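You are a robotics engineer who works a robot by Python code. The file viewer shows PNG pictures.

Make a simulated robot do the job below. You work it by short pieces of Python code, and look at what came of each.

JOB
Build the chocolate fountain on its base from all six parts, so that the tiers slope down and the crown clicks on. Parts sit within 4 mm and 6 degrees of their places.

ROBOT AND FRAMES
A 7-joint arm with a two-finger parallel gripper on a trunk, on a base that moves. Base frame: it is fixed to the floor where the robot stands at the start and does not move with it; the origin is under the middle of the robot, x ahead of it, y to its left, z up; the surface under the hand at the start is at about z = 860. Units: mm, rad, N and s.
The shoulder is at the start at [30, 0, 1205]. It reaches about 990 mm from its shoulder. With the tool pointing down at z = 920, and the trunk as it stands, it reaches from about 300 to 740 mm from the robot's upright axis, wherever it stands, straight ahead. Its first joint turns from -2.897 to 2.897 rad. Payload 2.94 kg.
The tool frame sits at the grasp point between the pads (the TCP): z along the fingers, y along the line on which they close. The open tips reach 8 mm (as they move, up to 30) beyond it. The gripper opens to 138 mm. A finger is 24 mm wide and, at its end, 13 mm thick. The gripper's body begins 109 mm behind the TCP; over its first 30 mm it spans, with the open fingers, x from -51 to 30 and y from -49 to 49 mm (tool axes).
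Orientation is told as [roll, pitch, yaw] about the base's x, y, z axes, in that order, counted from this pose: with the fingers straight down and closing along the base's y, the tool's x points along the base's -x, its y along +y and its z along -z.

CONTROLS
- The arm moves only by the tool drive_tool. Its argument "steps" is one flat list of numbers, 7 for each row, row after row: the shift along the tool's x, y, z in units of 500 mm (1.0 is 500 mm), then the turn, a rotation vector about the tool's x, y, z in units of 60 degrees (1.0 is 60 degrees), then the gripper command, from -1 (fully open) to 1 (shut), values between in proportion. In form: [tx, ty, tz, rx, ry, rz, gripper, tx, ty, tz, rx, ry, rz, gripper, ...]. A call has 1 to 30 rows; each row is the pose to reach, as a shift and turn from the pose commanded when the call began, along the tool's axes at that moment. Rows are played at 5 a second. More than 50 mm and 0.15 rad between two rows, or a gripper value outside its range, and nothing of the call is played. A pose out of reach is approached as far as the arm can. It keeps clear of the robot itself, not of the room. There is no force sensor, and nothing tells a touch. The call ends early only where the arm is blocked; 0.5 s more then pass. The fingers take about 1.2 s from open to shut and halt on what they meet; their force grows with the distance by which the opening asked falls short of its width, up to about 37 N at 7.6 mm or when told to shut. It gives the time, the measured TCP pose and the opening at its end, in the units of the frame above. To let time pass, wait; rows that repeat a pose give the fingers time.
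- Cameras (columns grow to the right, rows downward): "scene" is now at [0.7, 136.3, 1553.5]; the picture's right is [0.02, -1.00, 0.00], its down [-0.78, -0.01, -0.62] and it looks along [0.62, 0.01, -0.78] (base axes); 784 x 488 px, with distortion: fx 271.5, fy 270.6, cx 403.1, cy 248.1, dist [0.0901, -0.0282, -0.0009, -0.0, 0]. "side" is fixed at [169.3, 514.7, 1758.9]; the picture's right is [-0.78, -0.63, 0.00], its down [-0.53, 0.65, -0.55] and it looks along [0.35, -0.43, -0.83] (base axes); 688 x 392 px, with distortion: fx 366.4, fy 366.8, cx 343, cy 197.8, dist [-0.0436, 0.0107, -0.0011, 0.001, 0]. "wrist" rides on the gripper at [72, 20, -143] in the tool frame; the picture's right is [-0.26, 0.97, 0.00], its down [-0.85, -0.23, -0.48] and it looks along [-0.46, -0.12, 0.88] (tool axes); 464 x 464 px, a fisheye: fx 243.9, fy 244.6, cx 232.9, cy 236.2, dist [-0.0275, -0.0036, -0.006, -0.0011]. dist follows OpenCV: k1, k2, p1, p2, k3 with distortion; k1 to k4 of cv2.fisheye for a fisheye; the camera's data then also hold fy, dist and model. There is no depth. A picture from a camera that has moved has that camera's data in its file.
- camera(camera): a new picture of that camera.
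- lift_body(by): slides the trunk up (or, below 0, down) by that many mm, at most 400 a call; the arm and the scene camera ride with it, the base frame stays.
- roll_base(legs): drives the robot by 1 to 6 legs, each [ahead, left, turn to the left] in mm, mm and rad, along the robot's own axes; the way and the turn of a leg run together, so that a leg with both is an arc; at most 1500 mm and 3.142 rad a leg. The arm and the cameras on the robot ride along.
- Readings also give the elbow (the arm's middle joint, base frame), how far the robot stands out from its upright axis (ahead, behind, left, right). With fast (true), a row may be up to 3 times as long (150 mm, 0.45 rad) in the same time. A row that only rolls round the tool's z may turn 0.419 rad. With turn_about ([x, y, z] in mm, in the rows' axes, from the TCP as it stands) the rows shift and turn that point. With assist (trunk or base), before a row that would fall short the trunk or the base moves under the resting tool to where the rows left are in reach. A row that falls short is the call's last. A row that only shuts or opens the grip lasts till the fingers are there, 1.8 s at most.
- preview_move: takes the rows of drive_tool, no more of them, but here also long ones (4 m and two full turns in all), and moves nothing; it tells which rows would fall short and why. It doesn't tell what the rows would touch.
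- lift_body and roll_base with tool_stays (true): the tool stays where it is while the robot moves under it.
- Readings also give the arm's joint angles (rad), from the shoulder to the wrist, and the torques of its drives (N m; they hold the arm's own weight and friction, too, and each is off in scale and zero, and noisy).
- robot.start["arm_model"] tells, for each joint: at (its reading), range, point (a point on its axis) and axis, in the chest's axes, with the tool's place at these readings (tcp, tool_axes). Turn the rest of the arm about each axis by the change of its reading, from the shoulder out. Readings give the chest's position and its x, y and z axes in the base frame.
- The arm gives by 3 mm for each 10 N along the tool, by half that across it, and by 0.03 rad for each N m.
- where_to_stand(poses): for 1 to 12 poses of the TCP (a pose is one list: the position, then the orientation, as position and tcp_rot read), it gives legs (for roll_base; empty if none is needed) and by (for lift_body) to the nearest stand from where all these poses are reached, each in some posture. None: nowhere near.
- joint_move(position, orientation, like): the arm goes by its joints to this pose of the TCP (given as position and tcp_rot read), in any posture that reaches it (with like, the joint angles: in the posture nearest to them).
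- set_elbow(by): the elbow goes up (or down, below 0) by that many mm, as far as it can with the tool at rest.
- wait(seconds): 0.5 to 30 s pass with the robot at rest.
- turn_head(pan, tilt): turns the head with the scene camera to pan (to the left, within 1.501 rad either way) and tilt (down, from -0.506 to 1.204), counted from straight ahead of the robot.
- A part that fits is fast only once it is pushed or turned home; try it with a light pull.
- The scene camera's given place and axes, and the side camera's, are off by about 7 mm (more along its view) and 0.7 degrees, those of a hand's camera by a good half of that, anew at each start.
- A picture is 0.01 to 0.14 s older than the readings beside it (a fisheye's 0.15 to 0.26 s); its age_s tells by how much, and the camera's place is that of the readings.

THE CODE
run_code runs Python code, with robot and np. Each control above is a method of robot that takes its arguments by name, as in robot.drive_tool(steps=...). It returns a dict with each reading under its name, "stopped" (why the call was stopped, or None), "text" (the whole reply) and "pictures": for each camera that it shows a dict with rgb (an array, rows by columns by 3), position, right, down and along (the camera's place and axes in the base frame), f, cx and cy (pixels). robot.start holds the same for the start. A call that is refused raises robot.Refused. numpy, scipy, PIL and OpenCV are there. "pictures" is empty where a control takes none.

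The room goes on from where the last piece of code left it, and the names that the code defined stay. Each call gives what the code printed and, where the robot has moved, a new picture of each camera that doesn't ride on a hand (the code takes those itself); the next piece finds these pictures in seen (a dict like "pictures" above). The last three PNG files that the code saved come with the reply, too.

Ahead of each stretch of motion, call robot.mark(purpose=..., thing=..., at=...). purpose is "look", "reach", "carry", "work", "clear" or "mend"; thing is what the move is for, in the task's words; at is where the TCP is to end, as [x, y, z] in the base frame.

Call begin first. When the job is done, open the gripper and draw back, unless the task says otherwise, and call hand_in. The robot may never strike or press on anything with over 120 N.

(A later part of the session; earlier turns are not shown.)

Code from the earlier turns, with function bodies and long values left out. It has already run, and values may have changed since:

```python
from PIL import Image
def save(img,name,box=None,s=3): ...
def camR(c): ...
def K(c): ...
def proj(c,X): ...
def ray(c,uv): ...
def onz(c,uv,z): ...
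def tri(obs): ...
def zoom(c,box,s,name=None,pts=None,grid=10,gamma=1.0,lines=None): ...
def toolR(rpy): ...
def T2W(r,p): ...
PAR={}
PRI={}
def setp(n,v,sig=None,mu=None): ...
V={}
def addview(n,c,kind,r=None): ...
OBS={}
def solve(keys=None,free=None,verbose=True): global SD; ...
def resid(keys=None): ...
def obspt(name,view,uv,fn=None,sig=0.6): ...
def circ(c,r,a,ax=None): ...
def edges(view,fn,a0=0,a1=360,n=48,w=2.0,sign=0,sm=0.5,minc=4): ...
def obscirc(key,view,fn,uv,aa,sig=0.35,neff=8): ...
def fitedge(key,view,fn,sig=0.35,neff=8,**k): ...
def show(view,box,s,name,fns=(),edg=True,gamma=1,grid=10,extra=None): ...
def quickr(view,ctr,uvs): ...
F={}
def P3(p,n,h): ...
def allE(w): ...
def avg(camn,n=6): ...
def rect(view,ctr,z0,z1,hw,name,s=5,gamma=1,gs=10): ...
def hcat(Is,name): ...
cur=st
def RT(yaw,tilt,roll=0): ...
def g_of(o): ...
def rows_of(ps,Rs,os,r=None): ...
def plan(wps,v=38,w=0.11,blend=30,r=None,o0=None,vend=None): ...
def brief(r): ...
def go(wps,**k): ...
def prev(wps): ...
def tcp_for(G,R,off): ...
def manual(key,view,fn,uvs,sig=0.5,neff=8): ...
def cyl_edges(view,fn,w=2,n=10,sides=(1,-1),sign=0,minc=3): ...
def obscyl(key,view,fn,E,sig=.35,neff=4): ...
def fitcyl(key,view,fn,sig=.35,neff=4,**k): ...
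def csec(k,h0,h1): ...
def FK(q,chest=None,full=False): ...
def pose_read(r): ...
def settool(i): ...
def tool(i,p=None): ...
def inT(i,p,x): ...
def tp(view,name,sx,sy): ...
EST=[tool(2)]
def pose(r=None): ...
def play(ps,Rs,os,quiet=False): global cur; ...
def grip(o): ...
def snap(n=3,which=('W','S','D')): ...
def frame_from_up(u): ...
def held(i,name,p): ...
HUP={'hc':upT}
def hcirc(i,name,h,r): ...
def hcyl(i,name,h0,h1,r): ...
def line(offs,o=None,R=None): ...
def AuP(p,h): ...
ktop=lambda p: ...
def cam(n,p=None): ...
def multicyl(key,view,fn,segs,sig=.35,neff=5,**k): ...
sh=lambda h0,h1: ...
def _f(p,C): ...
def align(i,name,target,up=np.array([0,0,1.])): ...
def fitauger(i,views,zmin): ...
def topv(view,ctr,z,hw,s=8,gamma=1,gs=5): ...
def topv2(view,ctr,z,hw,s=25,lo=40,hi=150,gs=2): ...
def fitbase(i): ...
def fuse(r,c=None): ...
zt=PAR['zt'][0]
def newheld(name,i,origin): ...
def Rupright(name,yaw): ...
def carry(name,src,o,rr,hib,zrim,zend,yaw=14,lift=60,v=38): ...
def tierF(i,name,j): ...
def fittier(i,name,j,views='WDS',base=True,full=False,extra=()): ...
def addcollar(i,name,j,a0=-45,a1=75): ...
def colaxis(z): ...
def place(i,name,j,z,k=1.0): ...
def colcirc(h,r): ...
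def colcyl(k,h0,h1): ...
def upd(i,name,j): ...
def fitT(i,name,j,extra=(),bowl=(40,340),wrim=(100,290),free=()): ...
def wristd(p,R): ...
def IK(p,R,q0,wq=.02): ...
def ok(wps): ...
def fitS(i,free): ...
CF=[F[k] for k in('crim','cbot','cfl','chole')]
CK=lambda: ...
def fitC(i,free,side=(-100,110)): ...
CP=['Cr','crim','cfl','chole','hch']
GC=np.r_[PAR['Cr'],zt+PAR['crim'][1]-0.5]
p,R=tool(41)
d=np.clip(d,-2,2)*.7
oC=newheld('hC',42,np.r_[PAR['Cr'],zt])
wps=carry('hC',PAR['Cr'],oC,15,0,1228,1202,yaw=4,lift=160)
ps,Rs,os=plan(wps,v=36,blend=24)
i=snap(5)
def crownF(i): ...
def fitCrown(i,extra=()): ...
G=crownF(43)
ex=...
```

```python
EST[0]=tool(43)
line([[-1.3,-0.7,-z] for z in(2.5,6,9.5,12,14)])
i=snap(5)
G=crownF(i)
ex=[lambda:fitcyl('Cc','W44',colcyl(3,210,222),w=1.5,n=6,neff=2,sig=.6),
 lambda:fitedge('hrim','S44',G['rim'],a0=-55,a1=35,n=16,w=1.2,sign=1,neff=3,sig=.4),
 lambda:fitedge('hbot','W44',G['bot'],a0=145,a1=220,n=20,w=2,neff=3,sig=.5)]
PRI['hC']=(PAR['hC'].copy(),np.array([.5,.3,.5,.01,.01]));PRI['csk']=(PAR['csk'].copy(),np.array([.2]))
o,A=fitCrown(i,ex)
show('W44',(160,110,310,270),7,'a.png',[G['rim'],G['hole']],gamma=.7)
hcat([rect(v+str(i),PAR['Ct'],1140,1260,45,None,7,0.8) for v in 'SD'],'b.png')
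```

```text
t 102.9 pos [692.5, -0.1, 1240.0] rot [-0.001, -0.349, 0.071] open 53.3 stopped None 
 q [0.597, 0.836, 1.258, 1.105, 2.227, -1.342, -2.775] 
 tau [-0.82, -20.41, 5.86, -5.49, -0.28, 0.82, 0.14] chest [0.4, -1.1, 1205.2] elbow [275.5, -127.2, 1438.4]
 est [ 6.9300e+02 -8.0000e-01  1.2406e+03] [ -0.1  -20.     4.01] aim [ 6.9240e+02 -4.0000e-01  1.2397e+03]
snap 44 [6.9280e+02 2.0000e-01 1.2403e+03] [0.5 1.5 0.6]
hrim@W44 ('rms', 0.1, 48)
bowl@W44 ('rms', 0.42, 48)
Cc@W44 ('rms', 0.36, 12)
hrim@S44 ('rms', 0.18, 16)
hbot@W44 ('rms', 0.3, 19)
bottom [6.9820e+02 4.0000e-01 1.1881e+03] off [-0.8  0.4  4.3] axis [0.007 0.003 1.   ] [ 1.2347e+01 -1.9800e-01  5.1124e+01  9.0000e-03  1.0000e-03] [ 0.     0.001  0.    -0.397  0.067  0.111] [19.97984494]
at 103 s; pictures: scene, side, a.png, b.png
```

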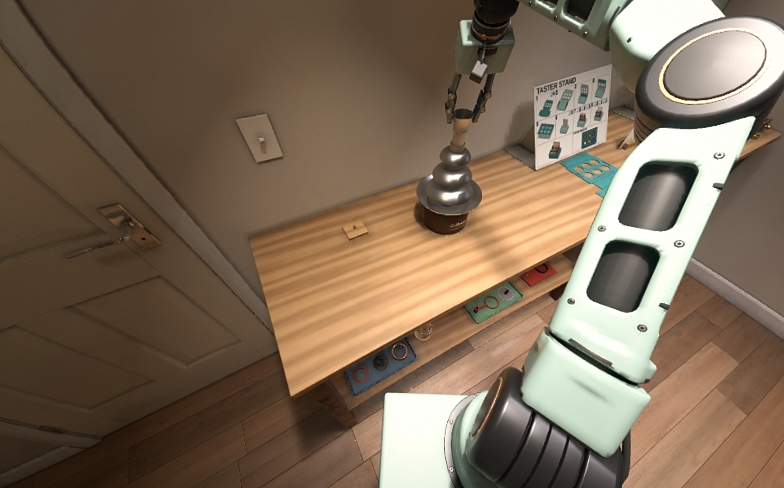

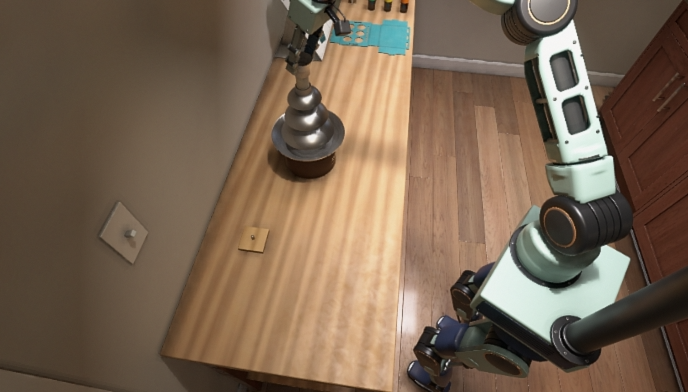

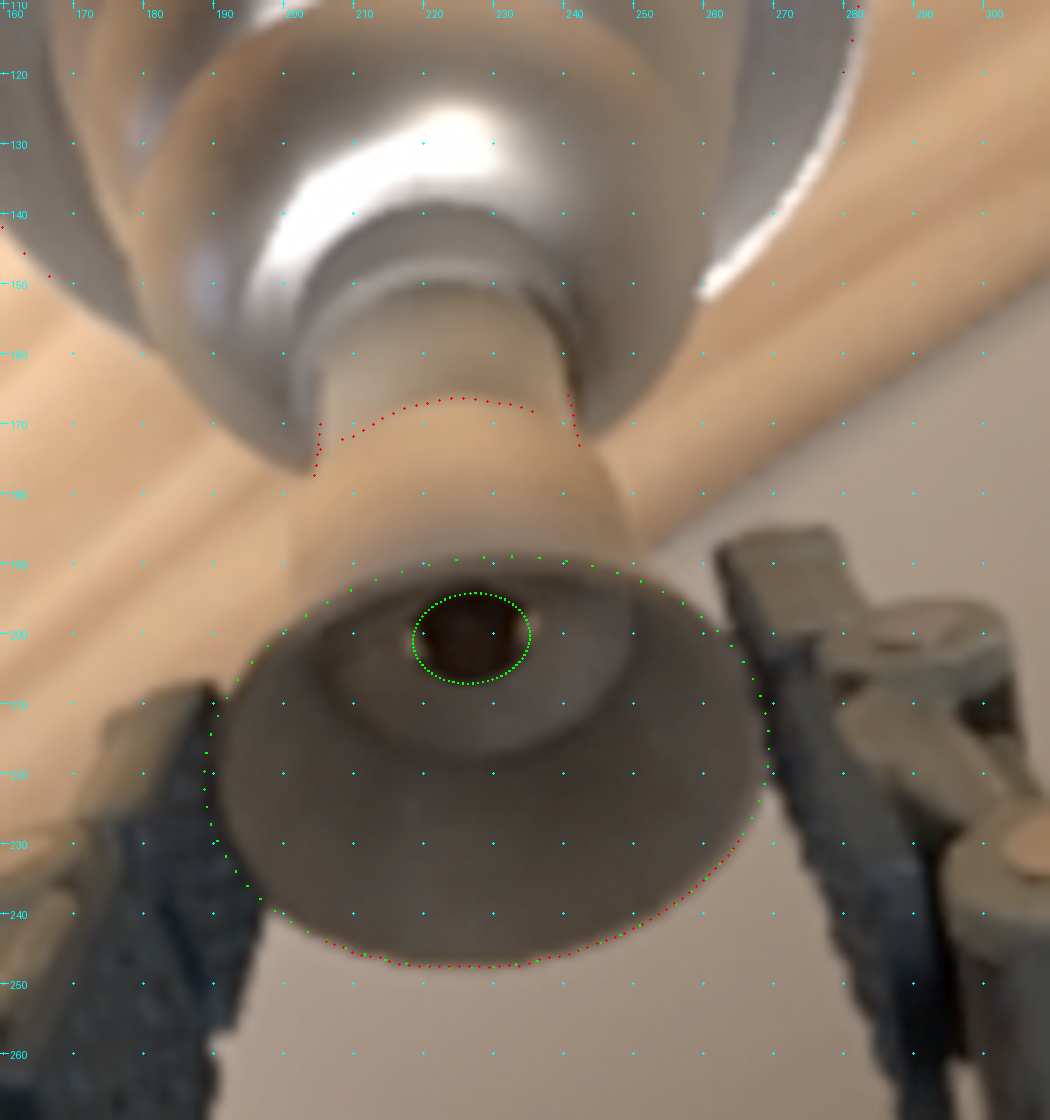

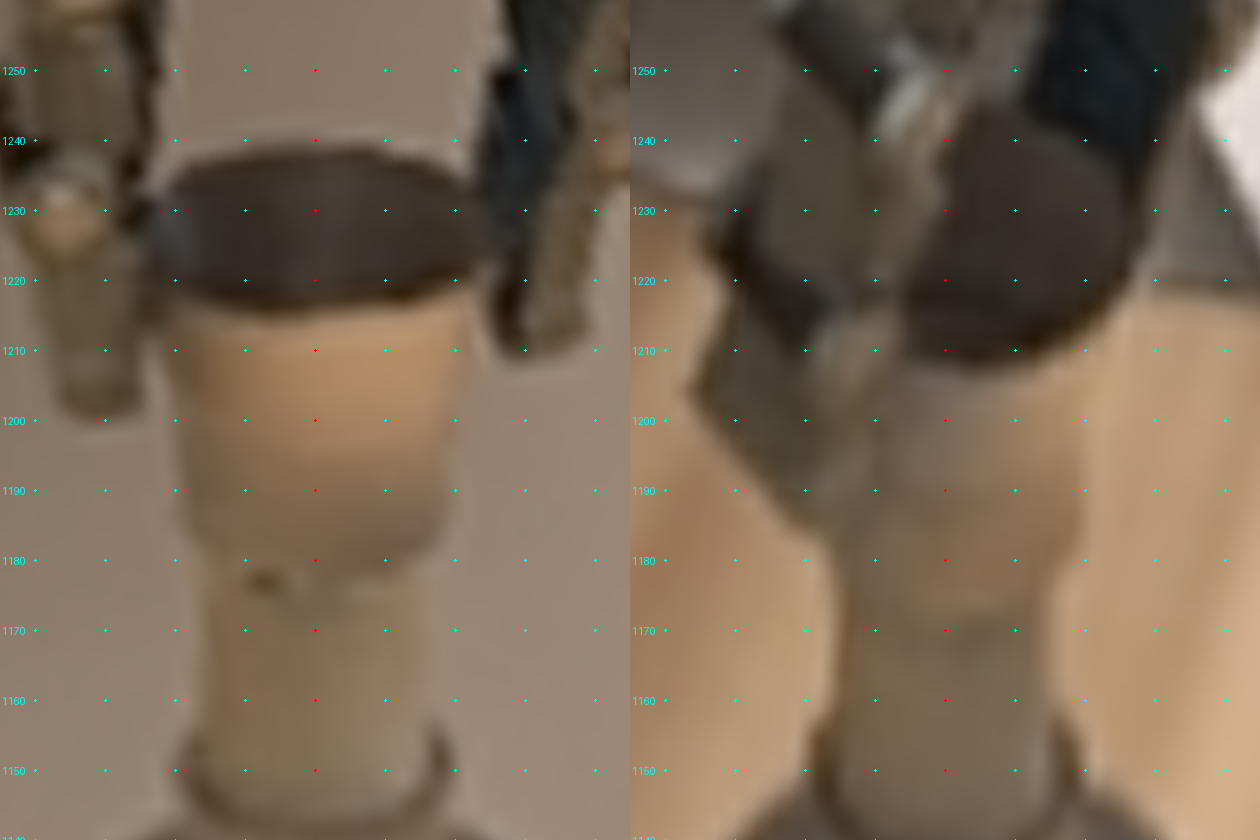

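```python
def Jac(q):
    p,R=FK(q);J=[]
    for j in range(7):
        dq=np.array(q,float);dq[j]+=1e-4;J.append((FK(dq)[0]-p)/1e-4/1000)
    return np.array(J)
tau0=np.mean([V['W43']['r']['joint torques'],V['W44']['r']['joint torques']],0)
def load():
    J=Jac(cur['joint angles']);dt=np.array(cur['joint torques'])-tau0
    Fv=np.linalg.lstsq(J[:6],-dt[:6],rcond=None)[0];fz=-(J[:6,2]@dt[:6])/(J[:6,2]@J[:6,2]);return Fv.round(1),round(fz,1)
EST[0]=tool(44);zref=V['W44']['r'];z44=fuse(zref)[0][2];CMD=[0.]
def push(dzs,dxy=(0,0)):
    line([[dxy[0],dxy[1],-z] for z in dzs]);CMD[0]+=dzs[-1]
    print('   commanded',CMD[0],'moved',round(z44-pose()[0][2],1),'load',load())
push([2.5,5,8,11],(0.7,-0.2))
```

```text
t 104.2 pos [694.0, -0.3, 1229.4] rot [-0.001, -0.349, 0.071] open 53.3 stopped None 
 q [0.606, 0.845, 1.257, 1.131, 2.22, -1.318, -2.765] 
 tau [-0.95, -20.12, 5.85, -5.8, -0.31, 0.51, 0.11] chest [0.4, -1.1, 1205.2] elbow [276.0, -130.5, 1435.2]
 est [ 6.9420e+02 -7.0000e-01  1.2299e+03] [ -0.04 -20.03   4.04] aim [6.9310e+02 1.0000e-01 1.2294e+03]
   commanded 11.0 moved 10.7 load (array([-0.2,  0.1,  0.3]), np.float64(0.2))
at 104 s; pictures: scene, side
```

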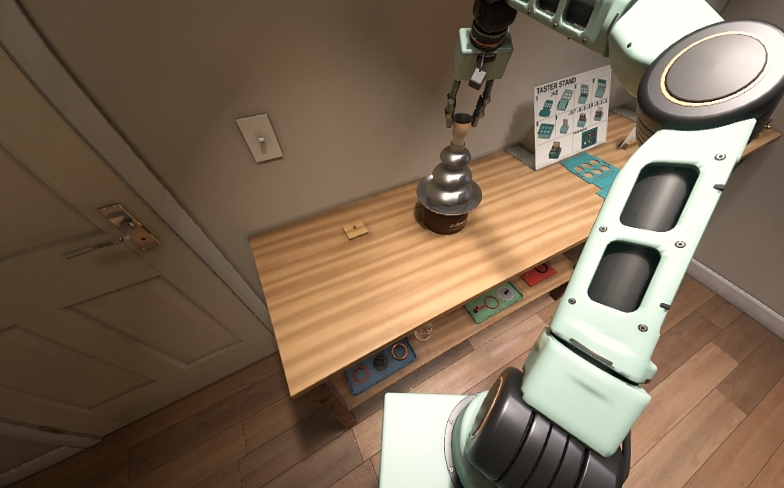

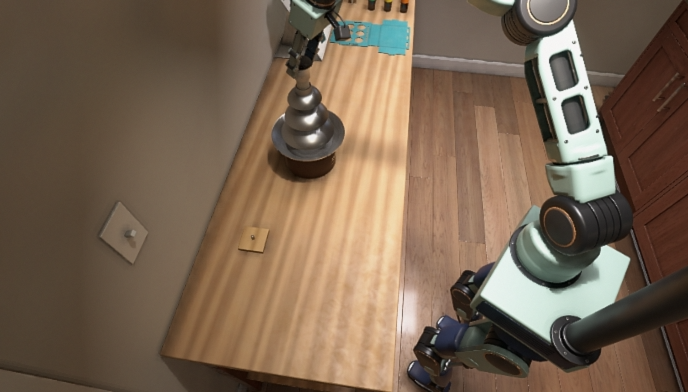

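```python
robot.mark(purpose='work',thing='crown',at=[694.0,-0.3,1221.0])
push([2.5,5,7.5,10])
i=snap(4)
G=crownF(i)
ex=[lambda:fitedge('hrim','S%d'%i,G['rim'],a0=-55,a1=35,n=16,w=1.2,sign=1,neff=3,sig=.4)]
o,A=fitCrown(i,ex)
show('W%d'%i,(160,110,310,270),7,'a.png',[G['rim'],G['hole']],gamma=.6)
hcat([rect(v+str(i),PAR['Ct'],1140,1260,45,None,7,0.8) for v in 'SD'],'b.png')
```

```text
t 105.4 pos [693.6, 0.4, 1222.8] rot [0.001, -0.354, 0.07] open 53.3 stopped None 
 q [0.616, 0.848, 1.255, 1.155, 2.215, -1.297, -2.754] 
 tau [-0.47, -16.15, 4.04, -2.88, -0.02, -0.34, 0.06] chest [-0.2, -1.0, 1205.4] elbow [275.1, -134.0, 1435.3]
 est [ 6.9370e+02 -6.0000e-01  1.2232e+03] [ 2.000e-02 -2.027e+01  3.950e+00] aim [ 6.9420e+02 -7.0000e-01  1.2199e+03]
   commanded 21.0 moved 17.3 load (array([1.8, 0.3, 7.5]), np.float64(7.9))
snap 45 [ 6.9350e+02 -1.0000e-01  1.2226e+03] [0.4 1.2 0.9]
hrim@W45 ('rms', 0.13, 48)
bowl@W45 ('rms', 0.36, 48)
hrim@S45 ('rms', 0.22, 16)
bottom [6.9870e+02 6.0000e-01 1.1703e+03] off [ -0.3   0.5 -13.5] axis [0.002 0.001 1.   ] [ 1.2429e+01 -1.7600e-01  5.1068e+01  8.0000e-03  2.0000e-03] [ 0.001  0.001  0.    -0.674  0.374 -0.066] [20.01734302]
at 105 s; pictures: scene, side, a.png, b.png
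```

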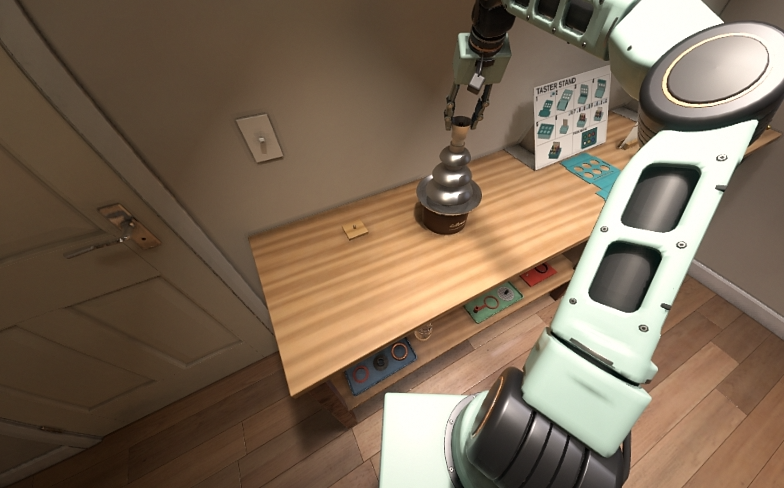

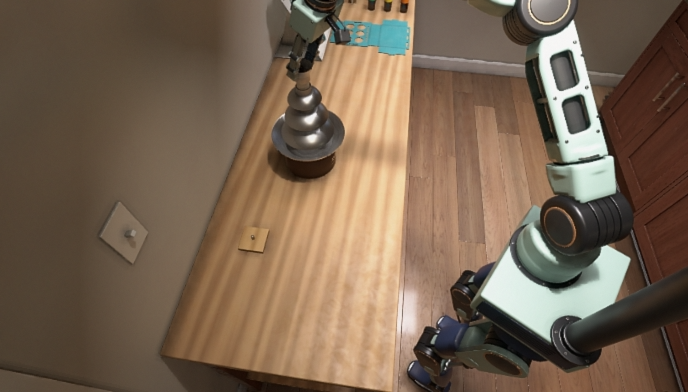

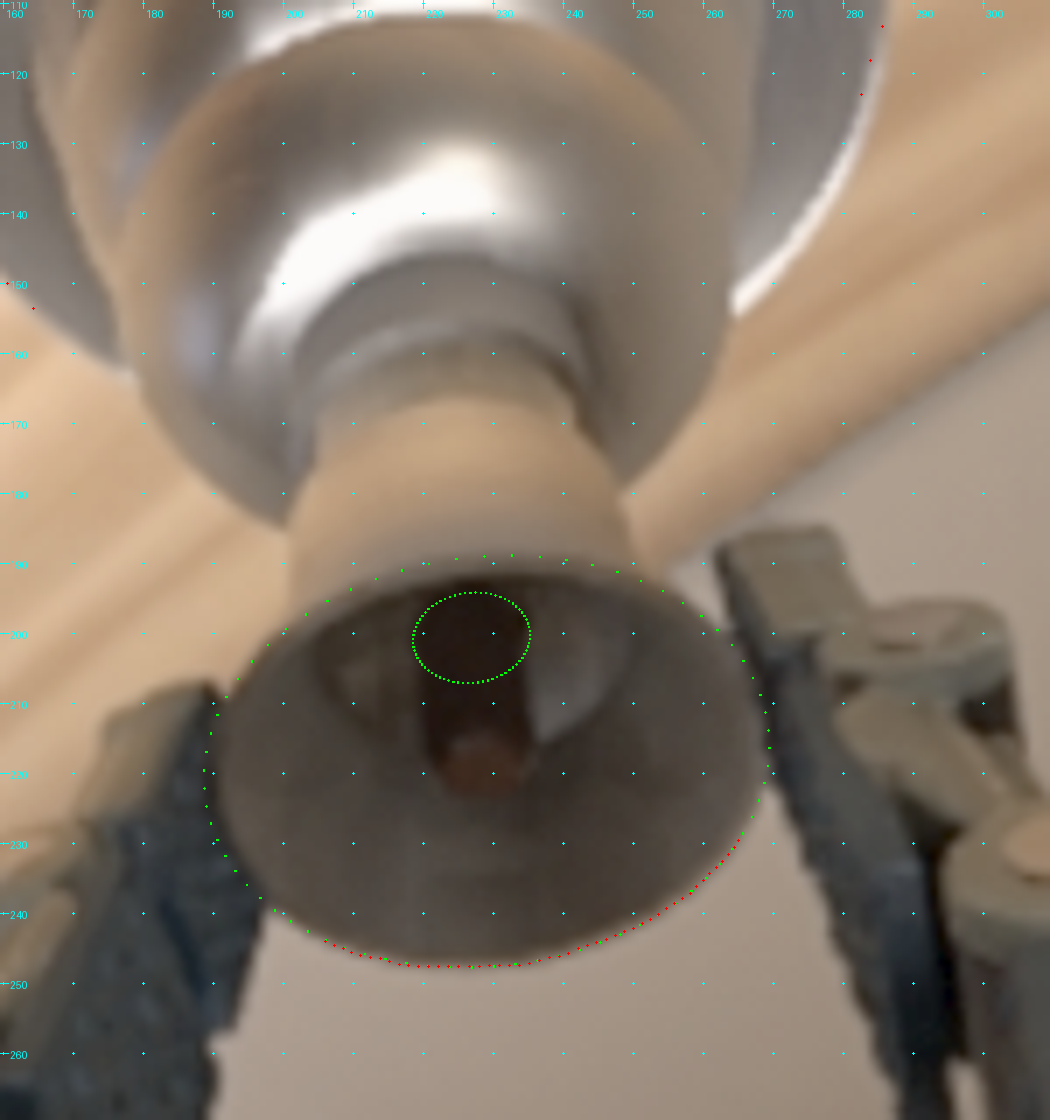

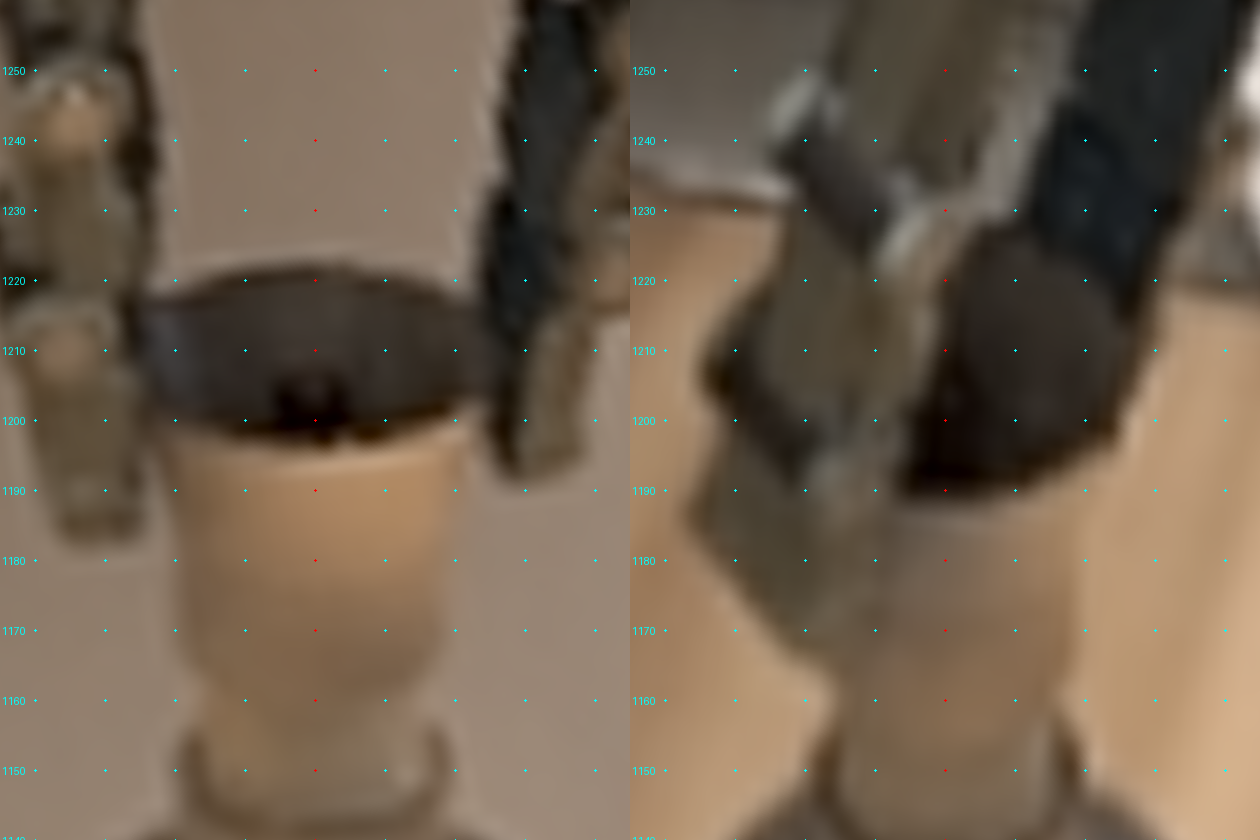

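```python
push([2,4,6,8])
i=snap(4)
G=crownF(i)
ex=[lambda:fitedge('hrim','S%d'%i,G['rim'],a0=-55,a1=35,n=16,w=1.2,sign=1,neff=3,sig=.4)]
o,A=fitCrown(i,ex)
show('W%d'%i,(160,110,310,270),7,'a.png',[G['rim'],G['hole']],gamma=.6)
hcat([rect(v+str(i),PAR['Ct'],1140,1260,45,None,7,0.8) for v in 'SD'],'b.png')
```

```text
t 106.5 pos [693.6, -0.0, 1222.5] rot [0.0, -0.365, 0.072] open 53.3 stopped None 
 q [0.623, 0.846, 1.258, 1.169, 2.21, -1.279, -2.751] 
 tau [-0.56, -10.23, 1.07, 0.7, 0.35, -1.71, 0.21] chest [-1.3, 0.4, 1203.7] elbow [273.4, -135.3, 1434.2]
 est [6.9390e+02 3.0000e-01 1.2224e+03] [ -0.03 -20.97   4.14] aim [ 6.9350e+02 -1.0000e-01  1.2146e+03]
   commanded 29.0 moved 18.2 load (array([ 3. ,  0.2, 18.4]), np.float64(18.9))
snap 46 [6.9360e+02 7.0000e-01 1.2219e+03] [0.5 0.6 0.6]
hrim@W46 ('rms', 0.09, 48)
bowl@W46 ('rms', 0.39, 48)
hrim@S46 ('rms', 0.15, 16)
bottom [6.99e+02 9.00e-01 1.17e+03] off [ -0.1   0.8 -13.9] axis [-0.011  0.002  1.   ] [ 1.2513e+01 -1.0800e-01  5.1086e+01  7.0000e-03  3.0000e-03] [-0.000e+00  1.000e-03 -0.000e+00 -1.122e+00 -9.100e-02  2.030e-01] [20.01734302]
at 107 s; pictures: scene, side, a.png, b.png
```

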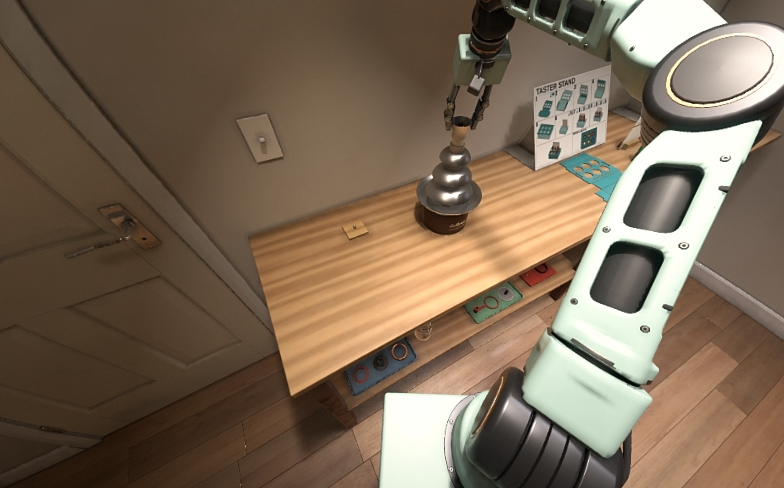

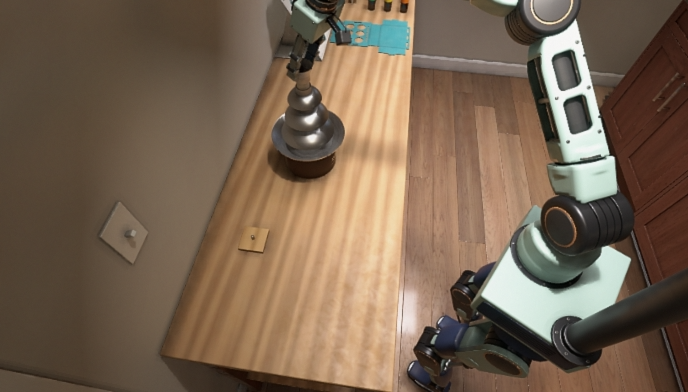

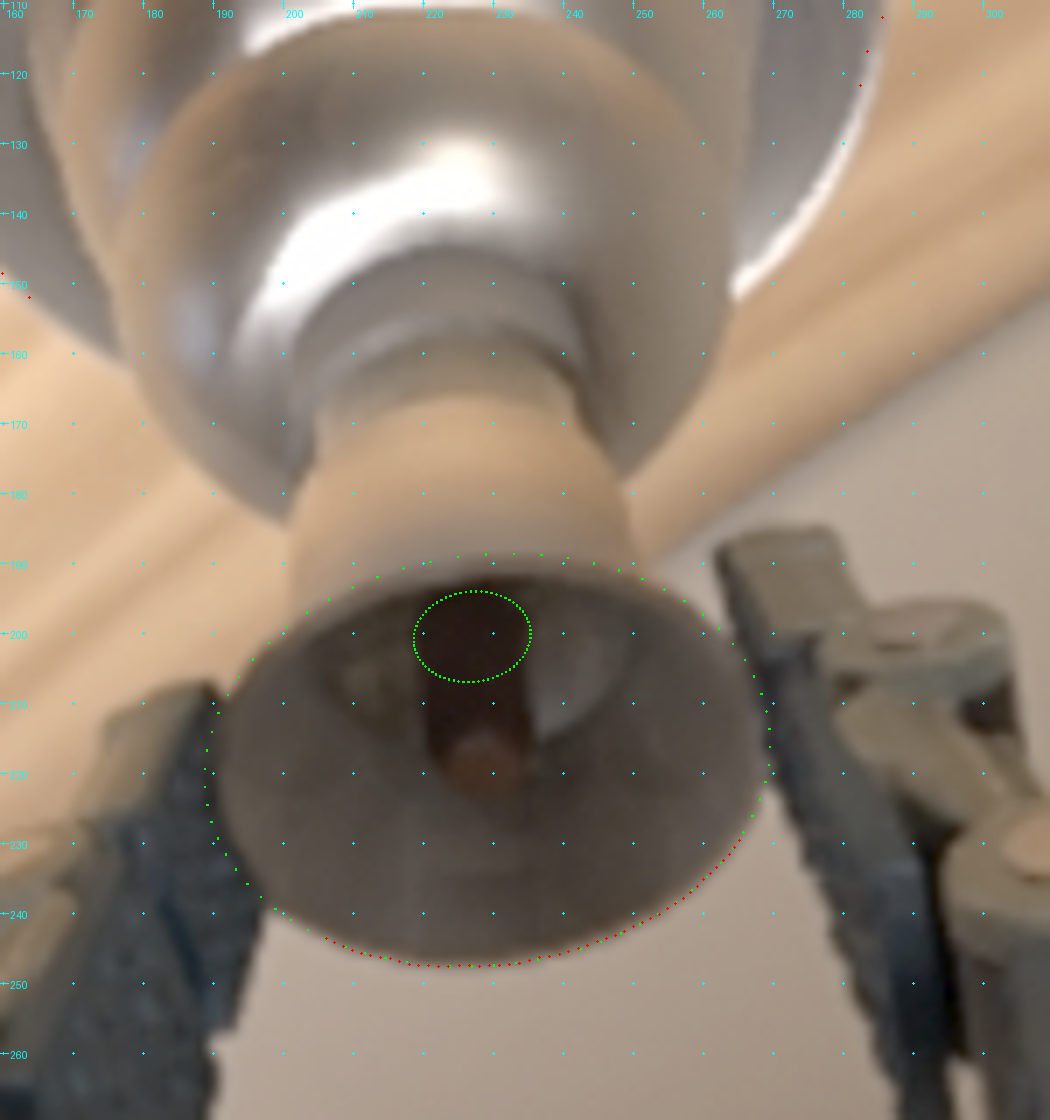

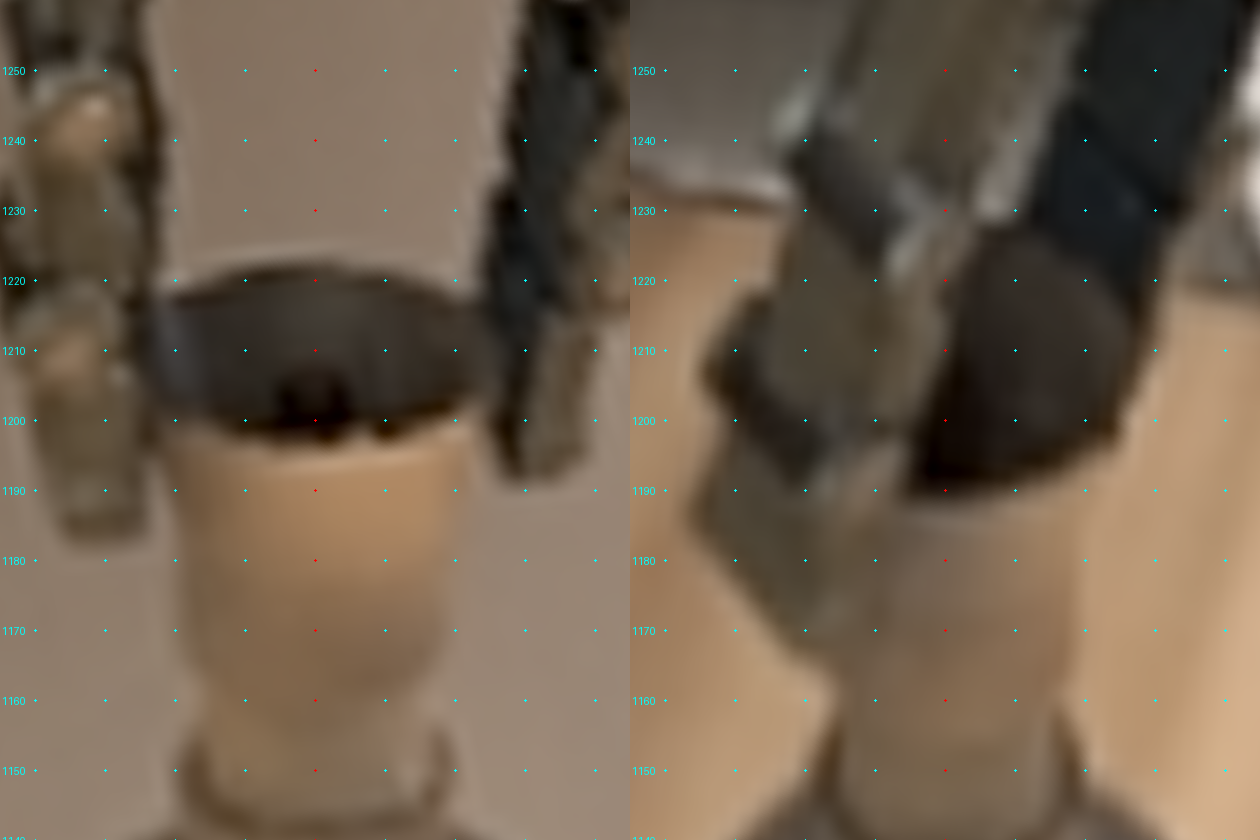

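```python
push([-4,-8,-12,-15.3])
i=snap(5)
G=crownF(i)
ex=[lambda:fitedge('hrim','S%d'%i,G['rim'],a0=-55,a1=35,n=16,w=1.2,sign=1,neff=3,sig=.4)]
o,A=fitCrown(i,ex)
hcat([zoom(cam('W%d'%k),(175,100,285,255),6,None,gamma=.6) for k in(45,i)],'a.png')
hcat([rect('S%d'%k,PAR['Ct'],1020,1240,65,None,5,0.8) for k in(45,i)],'b.png')
```

```text
t 107.7 pos [695.1, 0.2, 1224.0] rot [-0.003, -0.347, 0.069] open 53.3 stopped None 
 q [0.606, 0.85, 1.255, 1.136, 2.217, -1.314, -2.761] 
 tau [-0.88, -24.19, 7.34, -6.69, -0.46, 1.3, 0.16] chest [0.8, -0.5, 1204.4] elbow [278.7, -129.3, 1434.0]
 est [ 6.9510e+02 -1.0000e-01  1.2244e+03] [ -0.08 -19.86   3.94] aim [6.9360e+02 7.0000e-01 1.2372e+03]
   commanded 13.7 moved 16.1 load (array([ 1.6,  0.1, -6.3]), np.float64(-6.0))
snap 47 [6.9520e+02 4.0000e-01 1.2245e+03] [0.2 0.8 0.4]
hrim@W47 ('rms', 0.12, 48)
bowl@W47 ('rms', 0.3, 48)
hrim@S47 ('rms', 0.22, 16)
bottom [6.997e+02 5.000e-01 1.172e+03] off [  0.7   0.4 -11.8] axis [0.011 0.004 1.   ] [ 1.2257e+01 -1.1100e-01  5.0989e+01  9.0000e-03  3.0000e-03] [-0.000e+00  1.000e-03 -0.000e+00 -1.138e+00 -1.710e-01 -4.160e-01] [20.01734302]
at 108 s; pictures: scene, side, a.png, b.png
```

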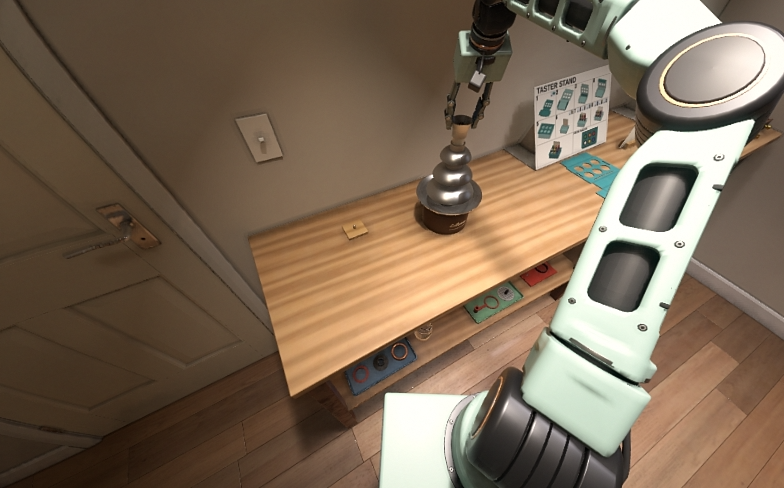

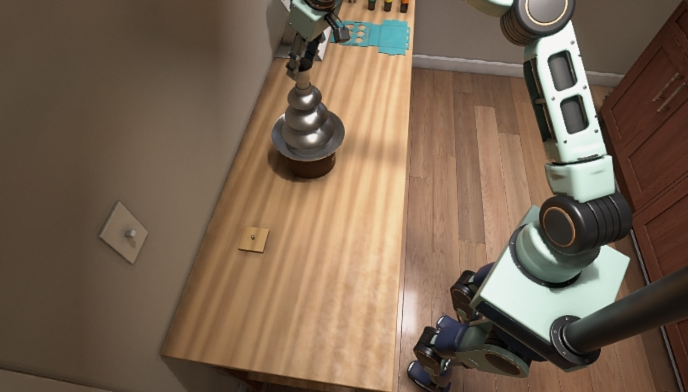

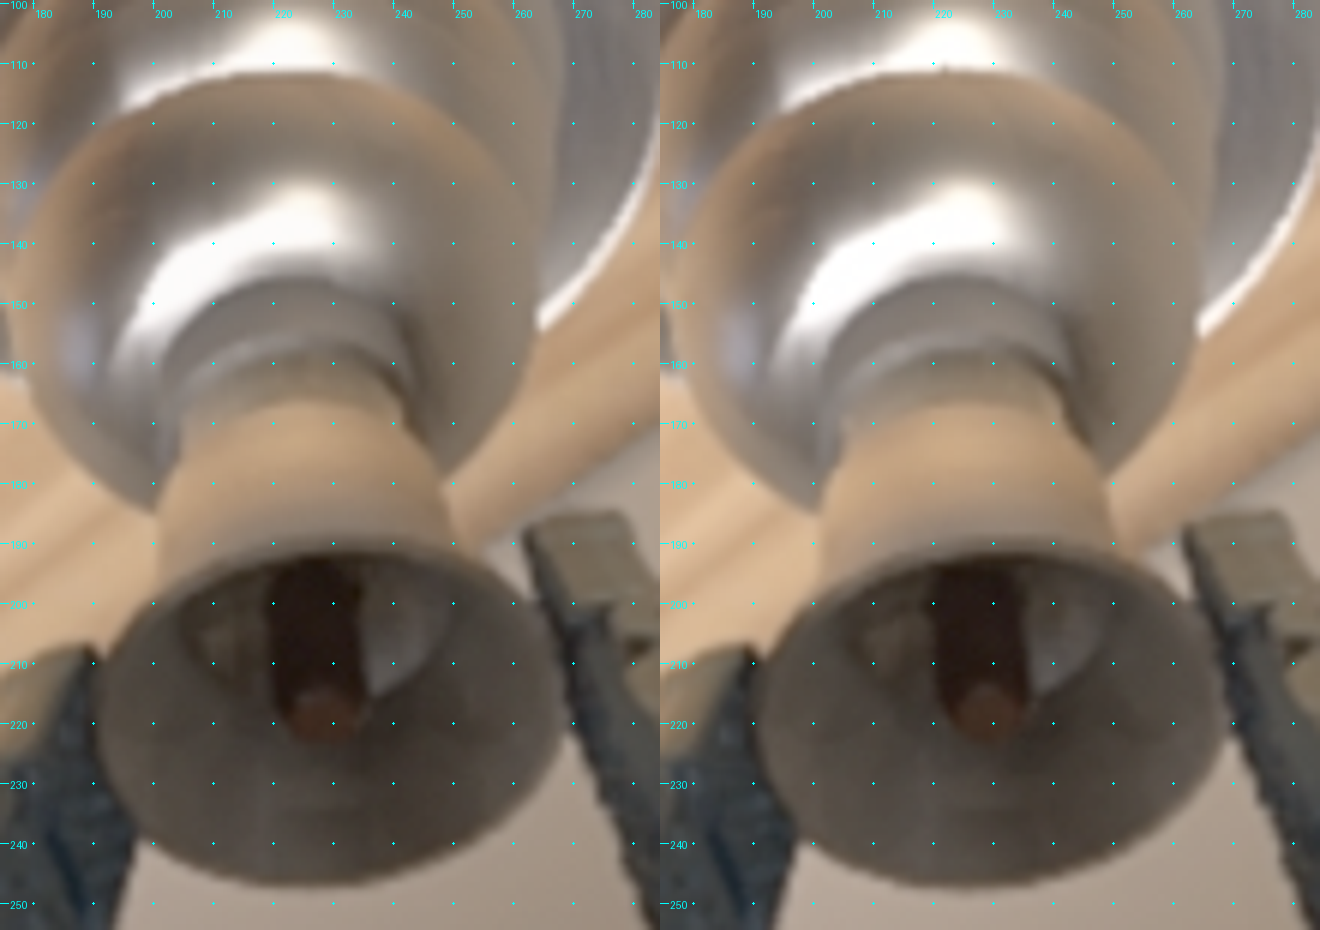

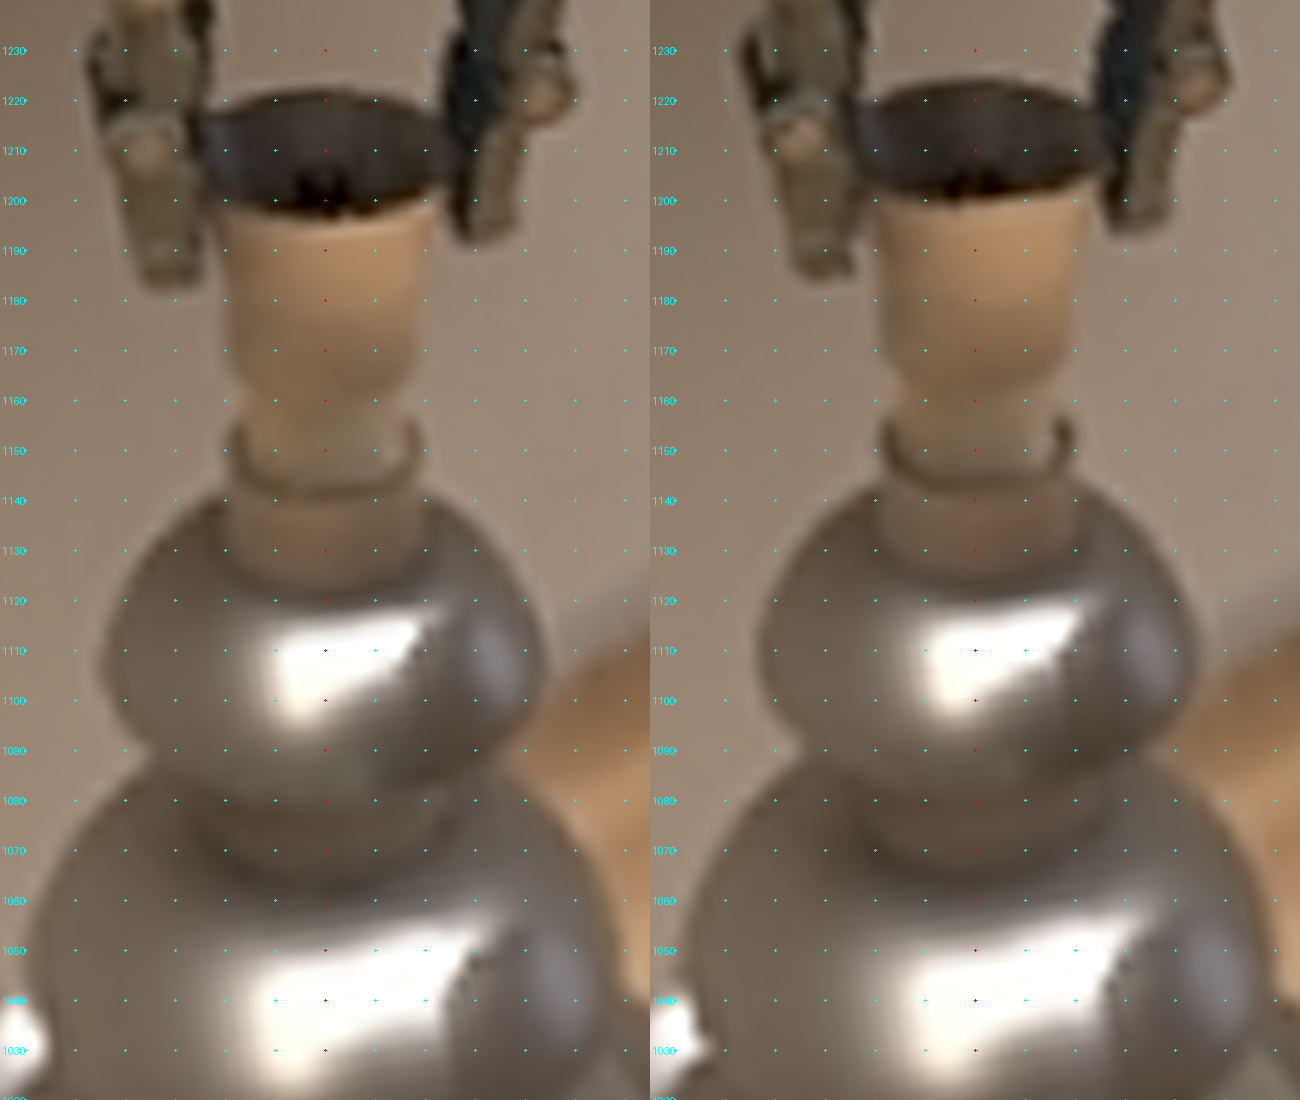

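```python
print(pose()); print(CMD)
```

```text
(array([6.95195354e+02, 4.16512064e-01, 1.22452021e+03]), array([[-9.38541587e-01, -6.90892706e-02,  3.38180960e-01],
       [-6.52722908e-02,  9.97610156e-01,  2.26606448e-02],
       [-3.38938367e-01, -8.05888424e-04, -9.40808234e-01]]))
[13.7]
at 108 s; pictures: none, as the robot has not moved
```

```python
robot.mark(purpose='work',thing='crown',at=[695.2,0.3,1222.5])
push([2,4,5.5])
i=snap(); print(i)
show('W%d'%i) if False else None
```

```text
t 108.5 pos [692.9, 0.1, 1222.9] rot [-0.003, -0.352, 0.072] open 53.3 stopped None 
 q [0.614, 0.848, 1.257, 1.154, 2.213, -1.302, -2.754] 
 tau [-0.99, -20.04, 6.08, -5.29, -0.06, 0.4, 0.09] chest [0.3, -0.5, 1204.9] elbow [273.4, -135.9, 1434.5]
 est [ 6.9330e+02 -1.0000e-01  1.2231e+03] [ -0.16 -20.13   4.08] aim [6.952e+02 4.000e-01 1.219e+03]
   commanded 19.2 moved 17.5 load (array([ 1. , -0.2,  0.4]), np.float64(0.6))
snap 48 [6.9330e+02 1.0000e-01 1.2229e+03] [0.3 0.4 0.3]
48
at 108 s; pictures: scene, side
```

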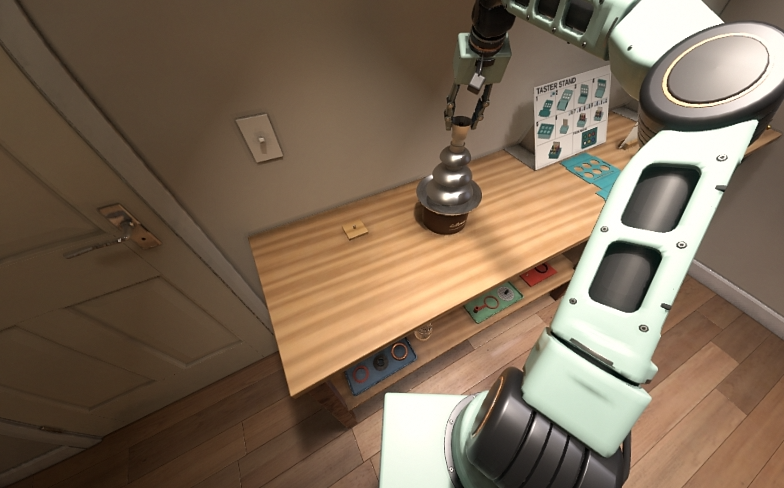

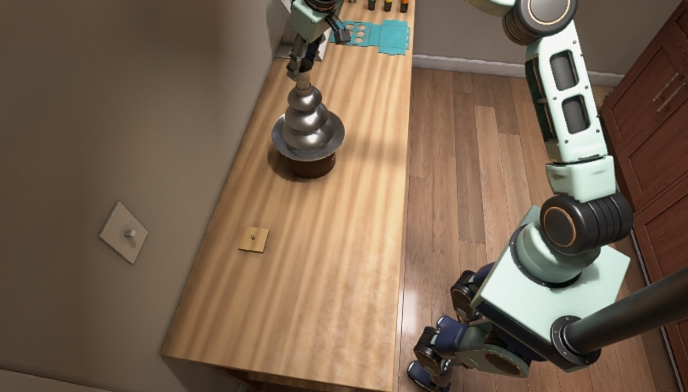

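```python
ims=[]
for k in [45,46,47,48]:
    try:
        ims.append(rect('S%d'%k,PAR['Ct'],940,1240,70,None,s=3,gamma=0.7))
    except Exception as e: print(k,e)
W=sum(i.width for i in ims);I=Image.new('RGB',(W,ims[0].height));x=0
for m in ims: I.paste(m,(x,0));x+=m.width
I.save('cmp.png')
for k in [44,45,46,47,48]:
    print(k,cam('W%d'%k)['position'].round(1))
zoom(cam('W48'),(60,60,420,420),2,'w48.png',grid=0,gamma=0.7)
```

```text
44 [ 581.8   13.3 1348.1]
45 [ 581.8   13.  1329.8]
46 [ 580.1   13.  1328. ]
47 [ 583.9   13.2 1332.2]
48 [ 582.4   13.1 1330.3]
at 108 s; pictures: cmp.png, w48.png
```

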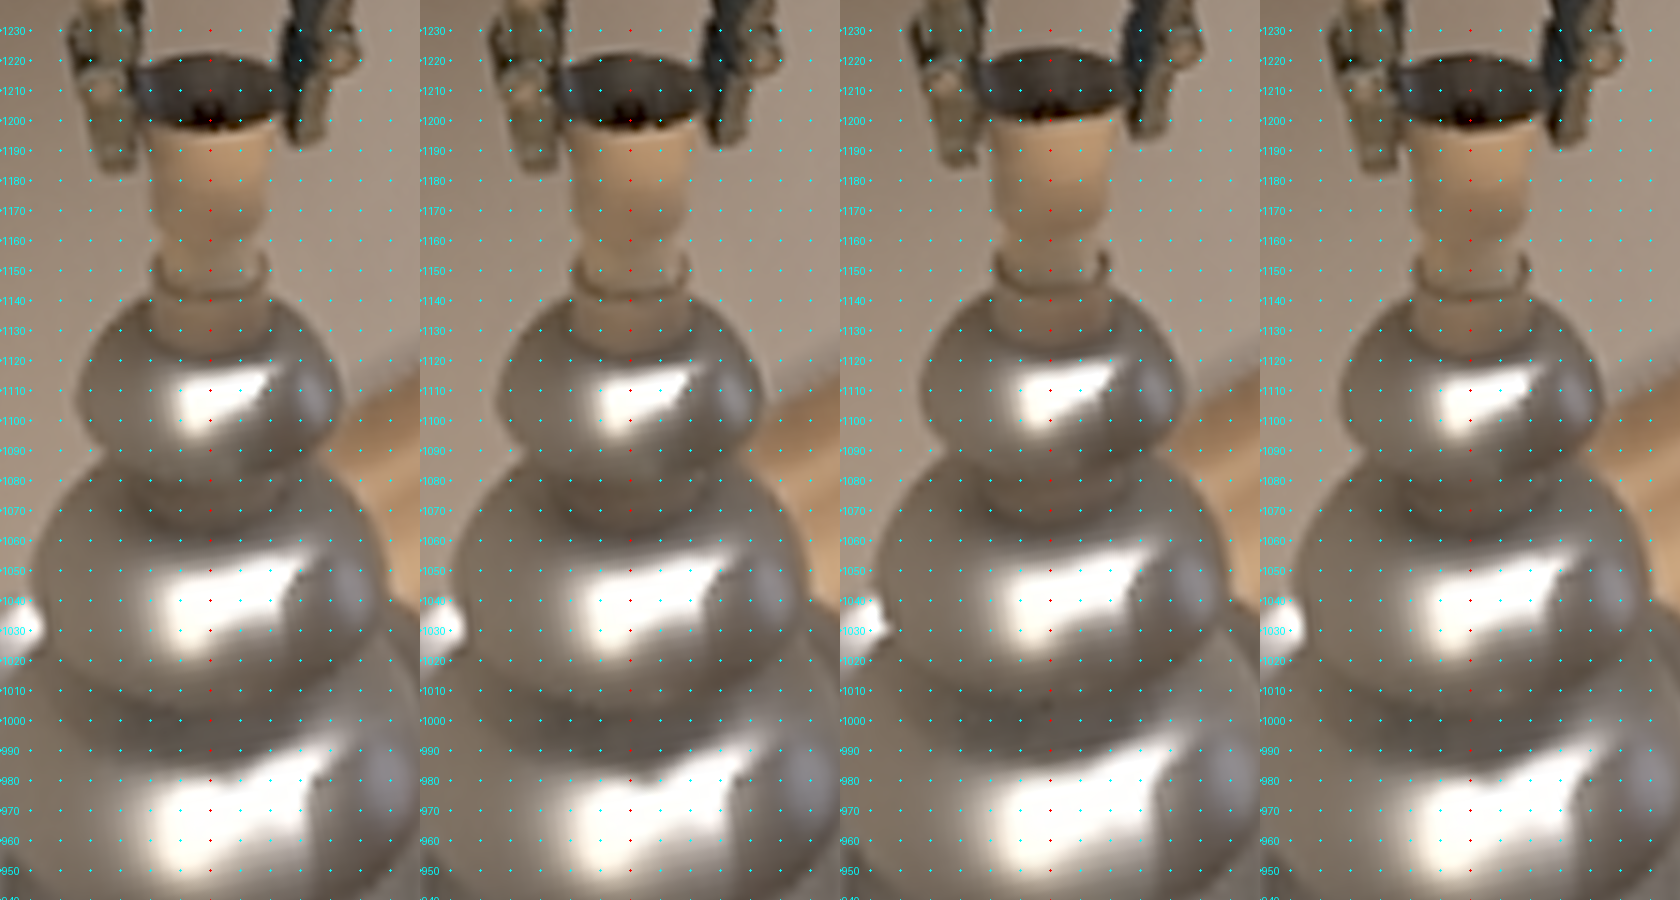

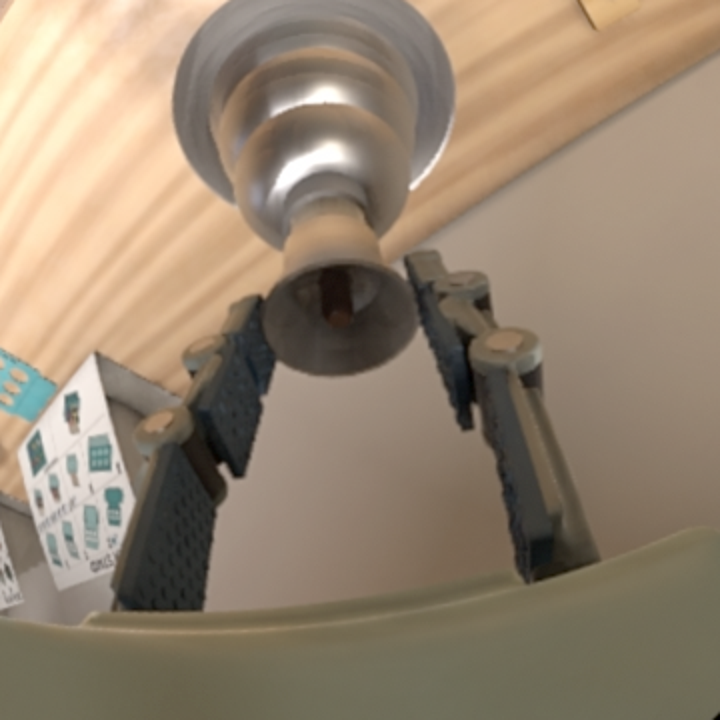

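```python
p,R=pose()
o=95
a=p+np.array([-20,-1,50.]); b=p+np.array([-120,-5,75.])
ps,Rs,os=plan([(a,R,o),(b,R,125)],v=30,o0=o,blend=25)
P=[p+[0,0,0.3],p+[0,0,0.6],p+[0,0,1.0]]+list(ps+np.array([0,0,1.0])); RR=[R]*3+list(Rs); O=[66,82,o]+list(os)
print(np.round(P,1),np.round(O))
if ok(list(zip(P,RR,O))):
    robot.mark(purpose='clear',thing='crown',at=[float(x) for x in P[-1]])
    play(P,RR,O)
    i=snap()
    hcat([rect('S%d'%k,PAR['Ct'],860,1250,125,None,s=2.5,gamma=0.7) for k in [48,i]]+[rect('D%d'%i,PAR['Ct'],860,1250,125,None,s=2.5,gamma=0.7)],'cmp.png')
    zoom(cam('W%d'%i),(0,0,464,464),2,'w.png',grid=0,gamma=0.8)
```

```text
[[ 6.9330e+02  1.0000e-01  1.2232e+03]
 [ 6.9330e+02  1.0000e-01  1.2235e+03]
 [ 6.9330e+02  1.0000e-01  1.2239e+03]
 [ 6.8950e+02 -1.0000e-01  1.2333e+03]
 [ 6.8200e+02 -4.0000e-01  1.2521e+03]
 [ 6.6830e+02 -1.1000e+00  1.2707e+03]
 [ 6.4690e+02 -1.9000e+00  1.2805e+03]
 [ 6.2240e+02 -2.9000e+00  1.2867e+03]
 [ 5.9780e+02 -3.9000e+00  1.2928e+03]
 [ 5.8070e+02 -4.6000e+00  1.2971e+03]
 [ 5.7330e+02 -4.9000e+00  1.2989e+03]] [ 66.  82.  95.  95.  95.  97. 103. 110. 118. 123. 125.]
t 112.2 pos [574.7, -5.3, 1298.4] rot [-0.004, -0.344, 0.071] open 127.6 stopped None 
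 q [1.016, 0.62, 1.573, 1.477, 2.37, -1.339, -2.698] 
 tau [-0.89, -12.77, 5.45, -6.6, -0.29, 0.65, 0.14] chest [0.2, -0.2, 1204.9] elbow [170.7, -161.1, 1502.0]
 est [ 574.6   -5.3 1297.5] [ -0.25 -19.69   4.06] aim [ 573.3   -4.9 1298.9]
snap 49 [ 574.3   -4.7 1297.5] [0.3 0.9 0.7]
at 112 s; pictures: scene, side, cmp.png, w.png
```

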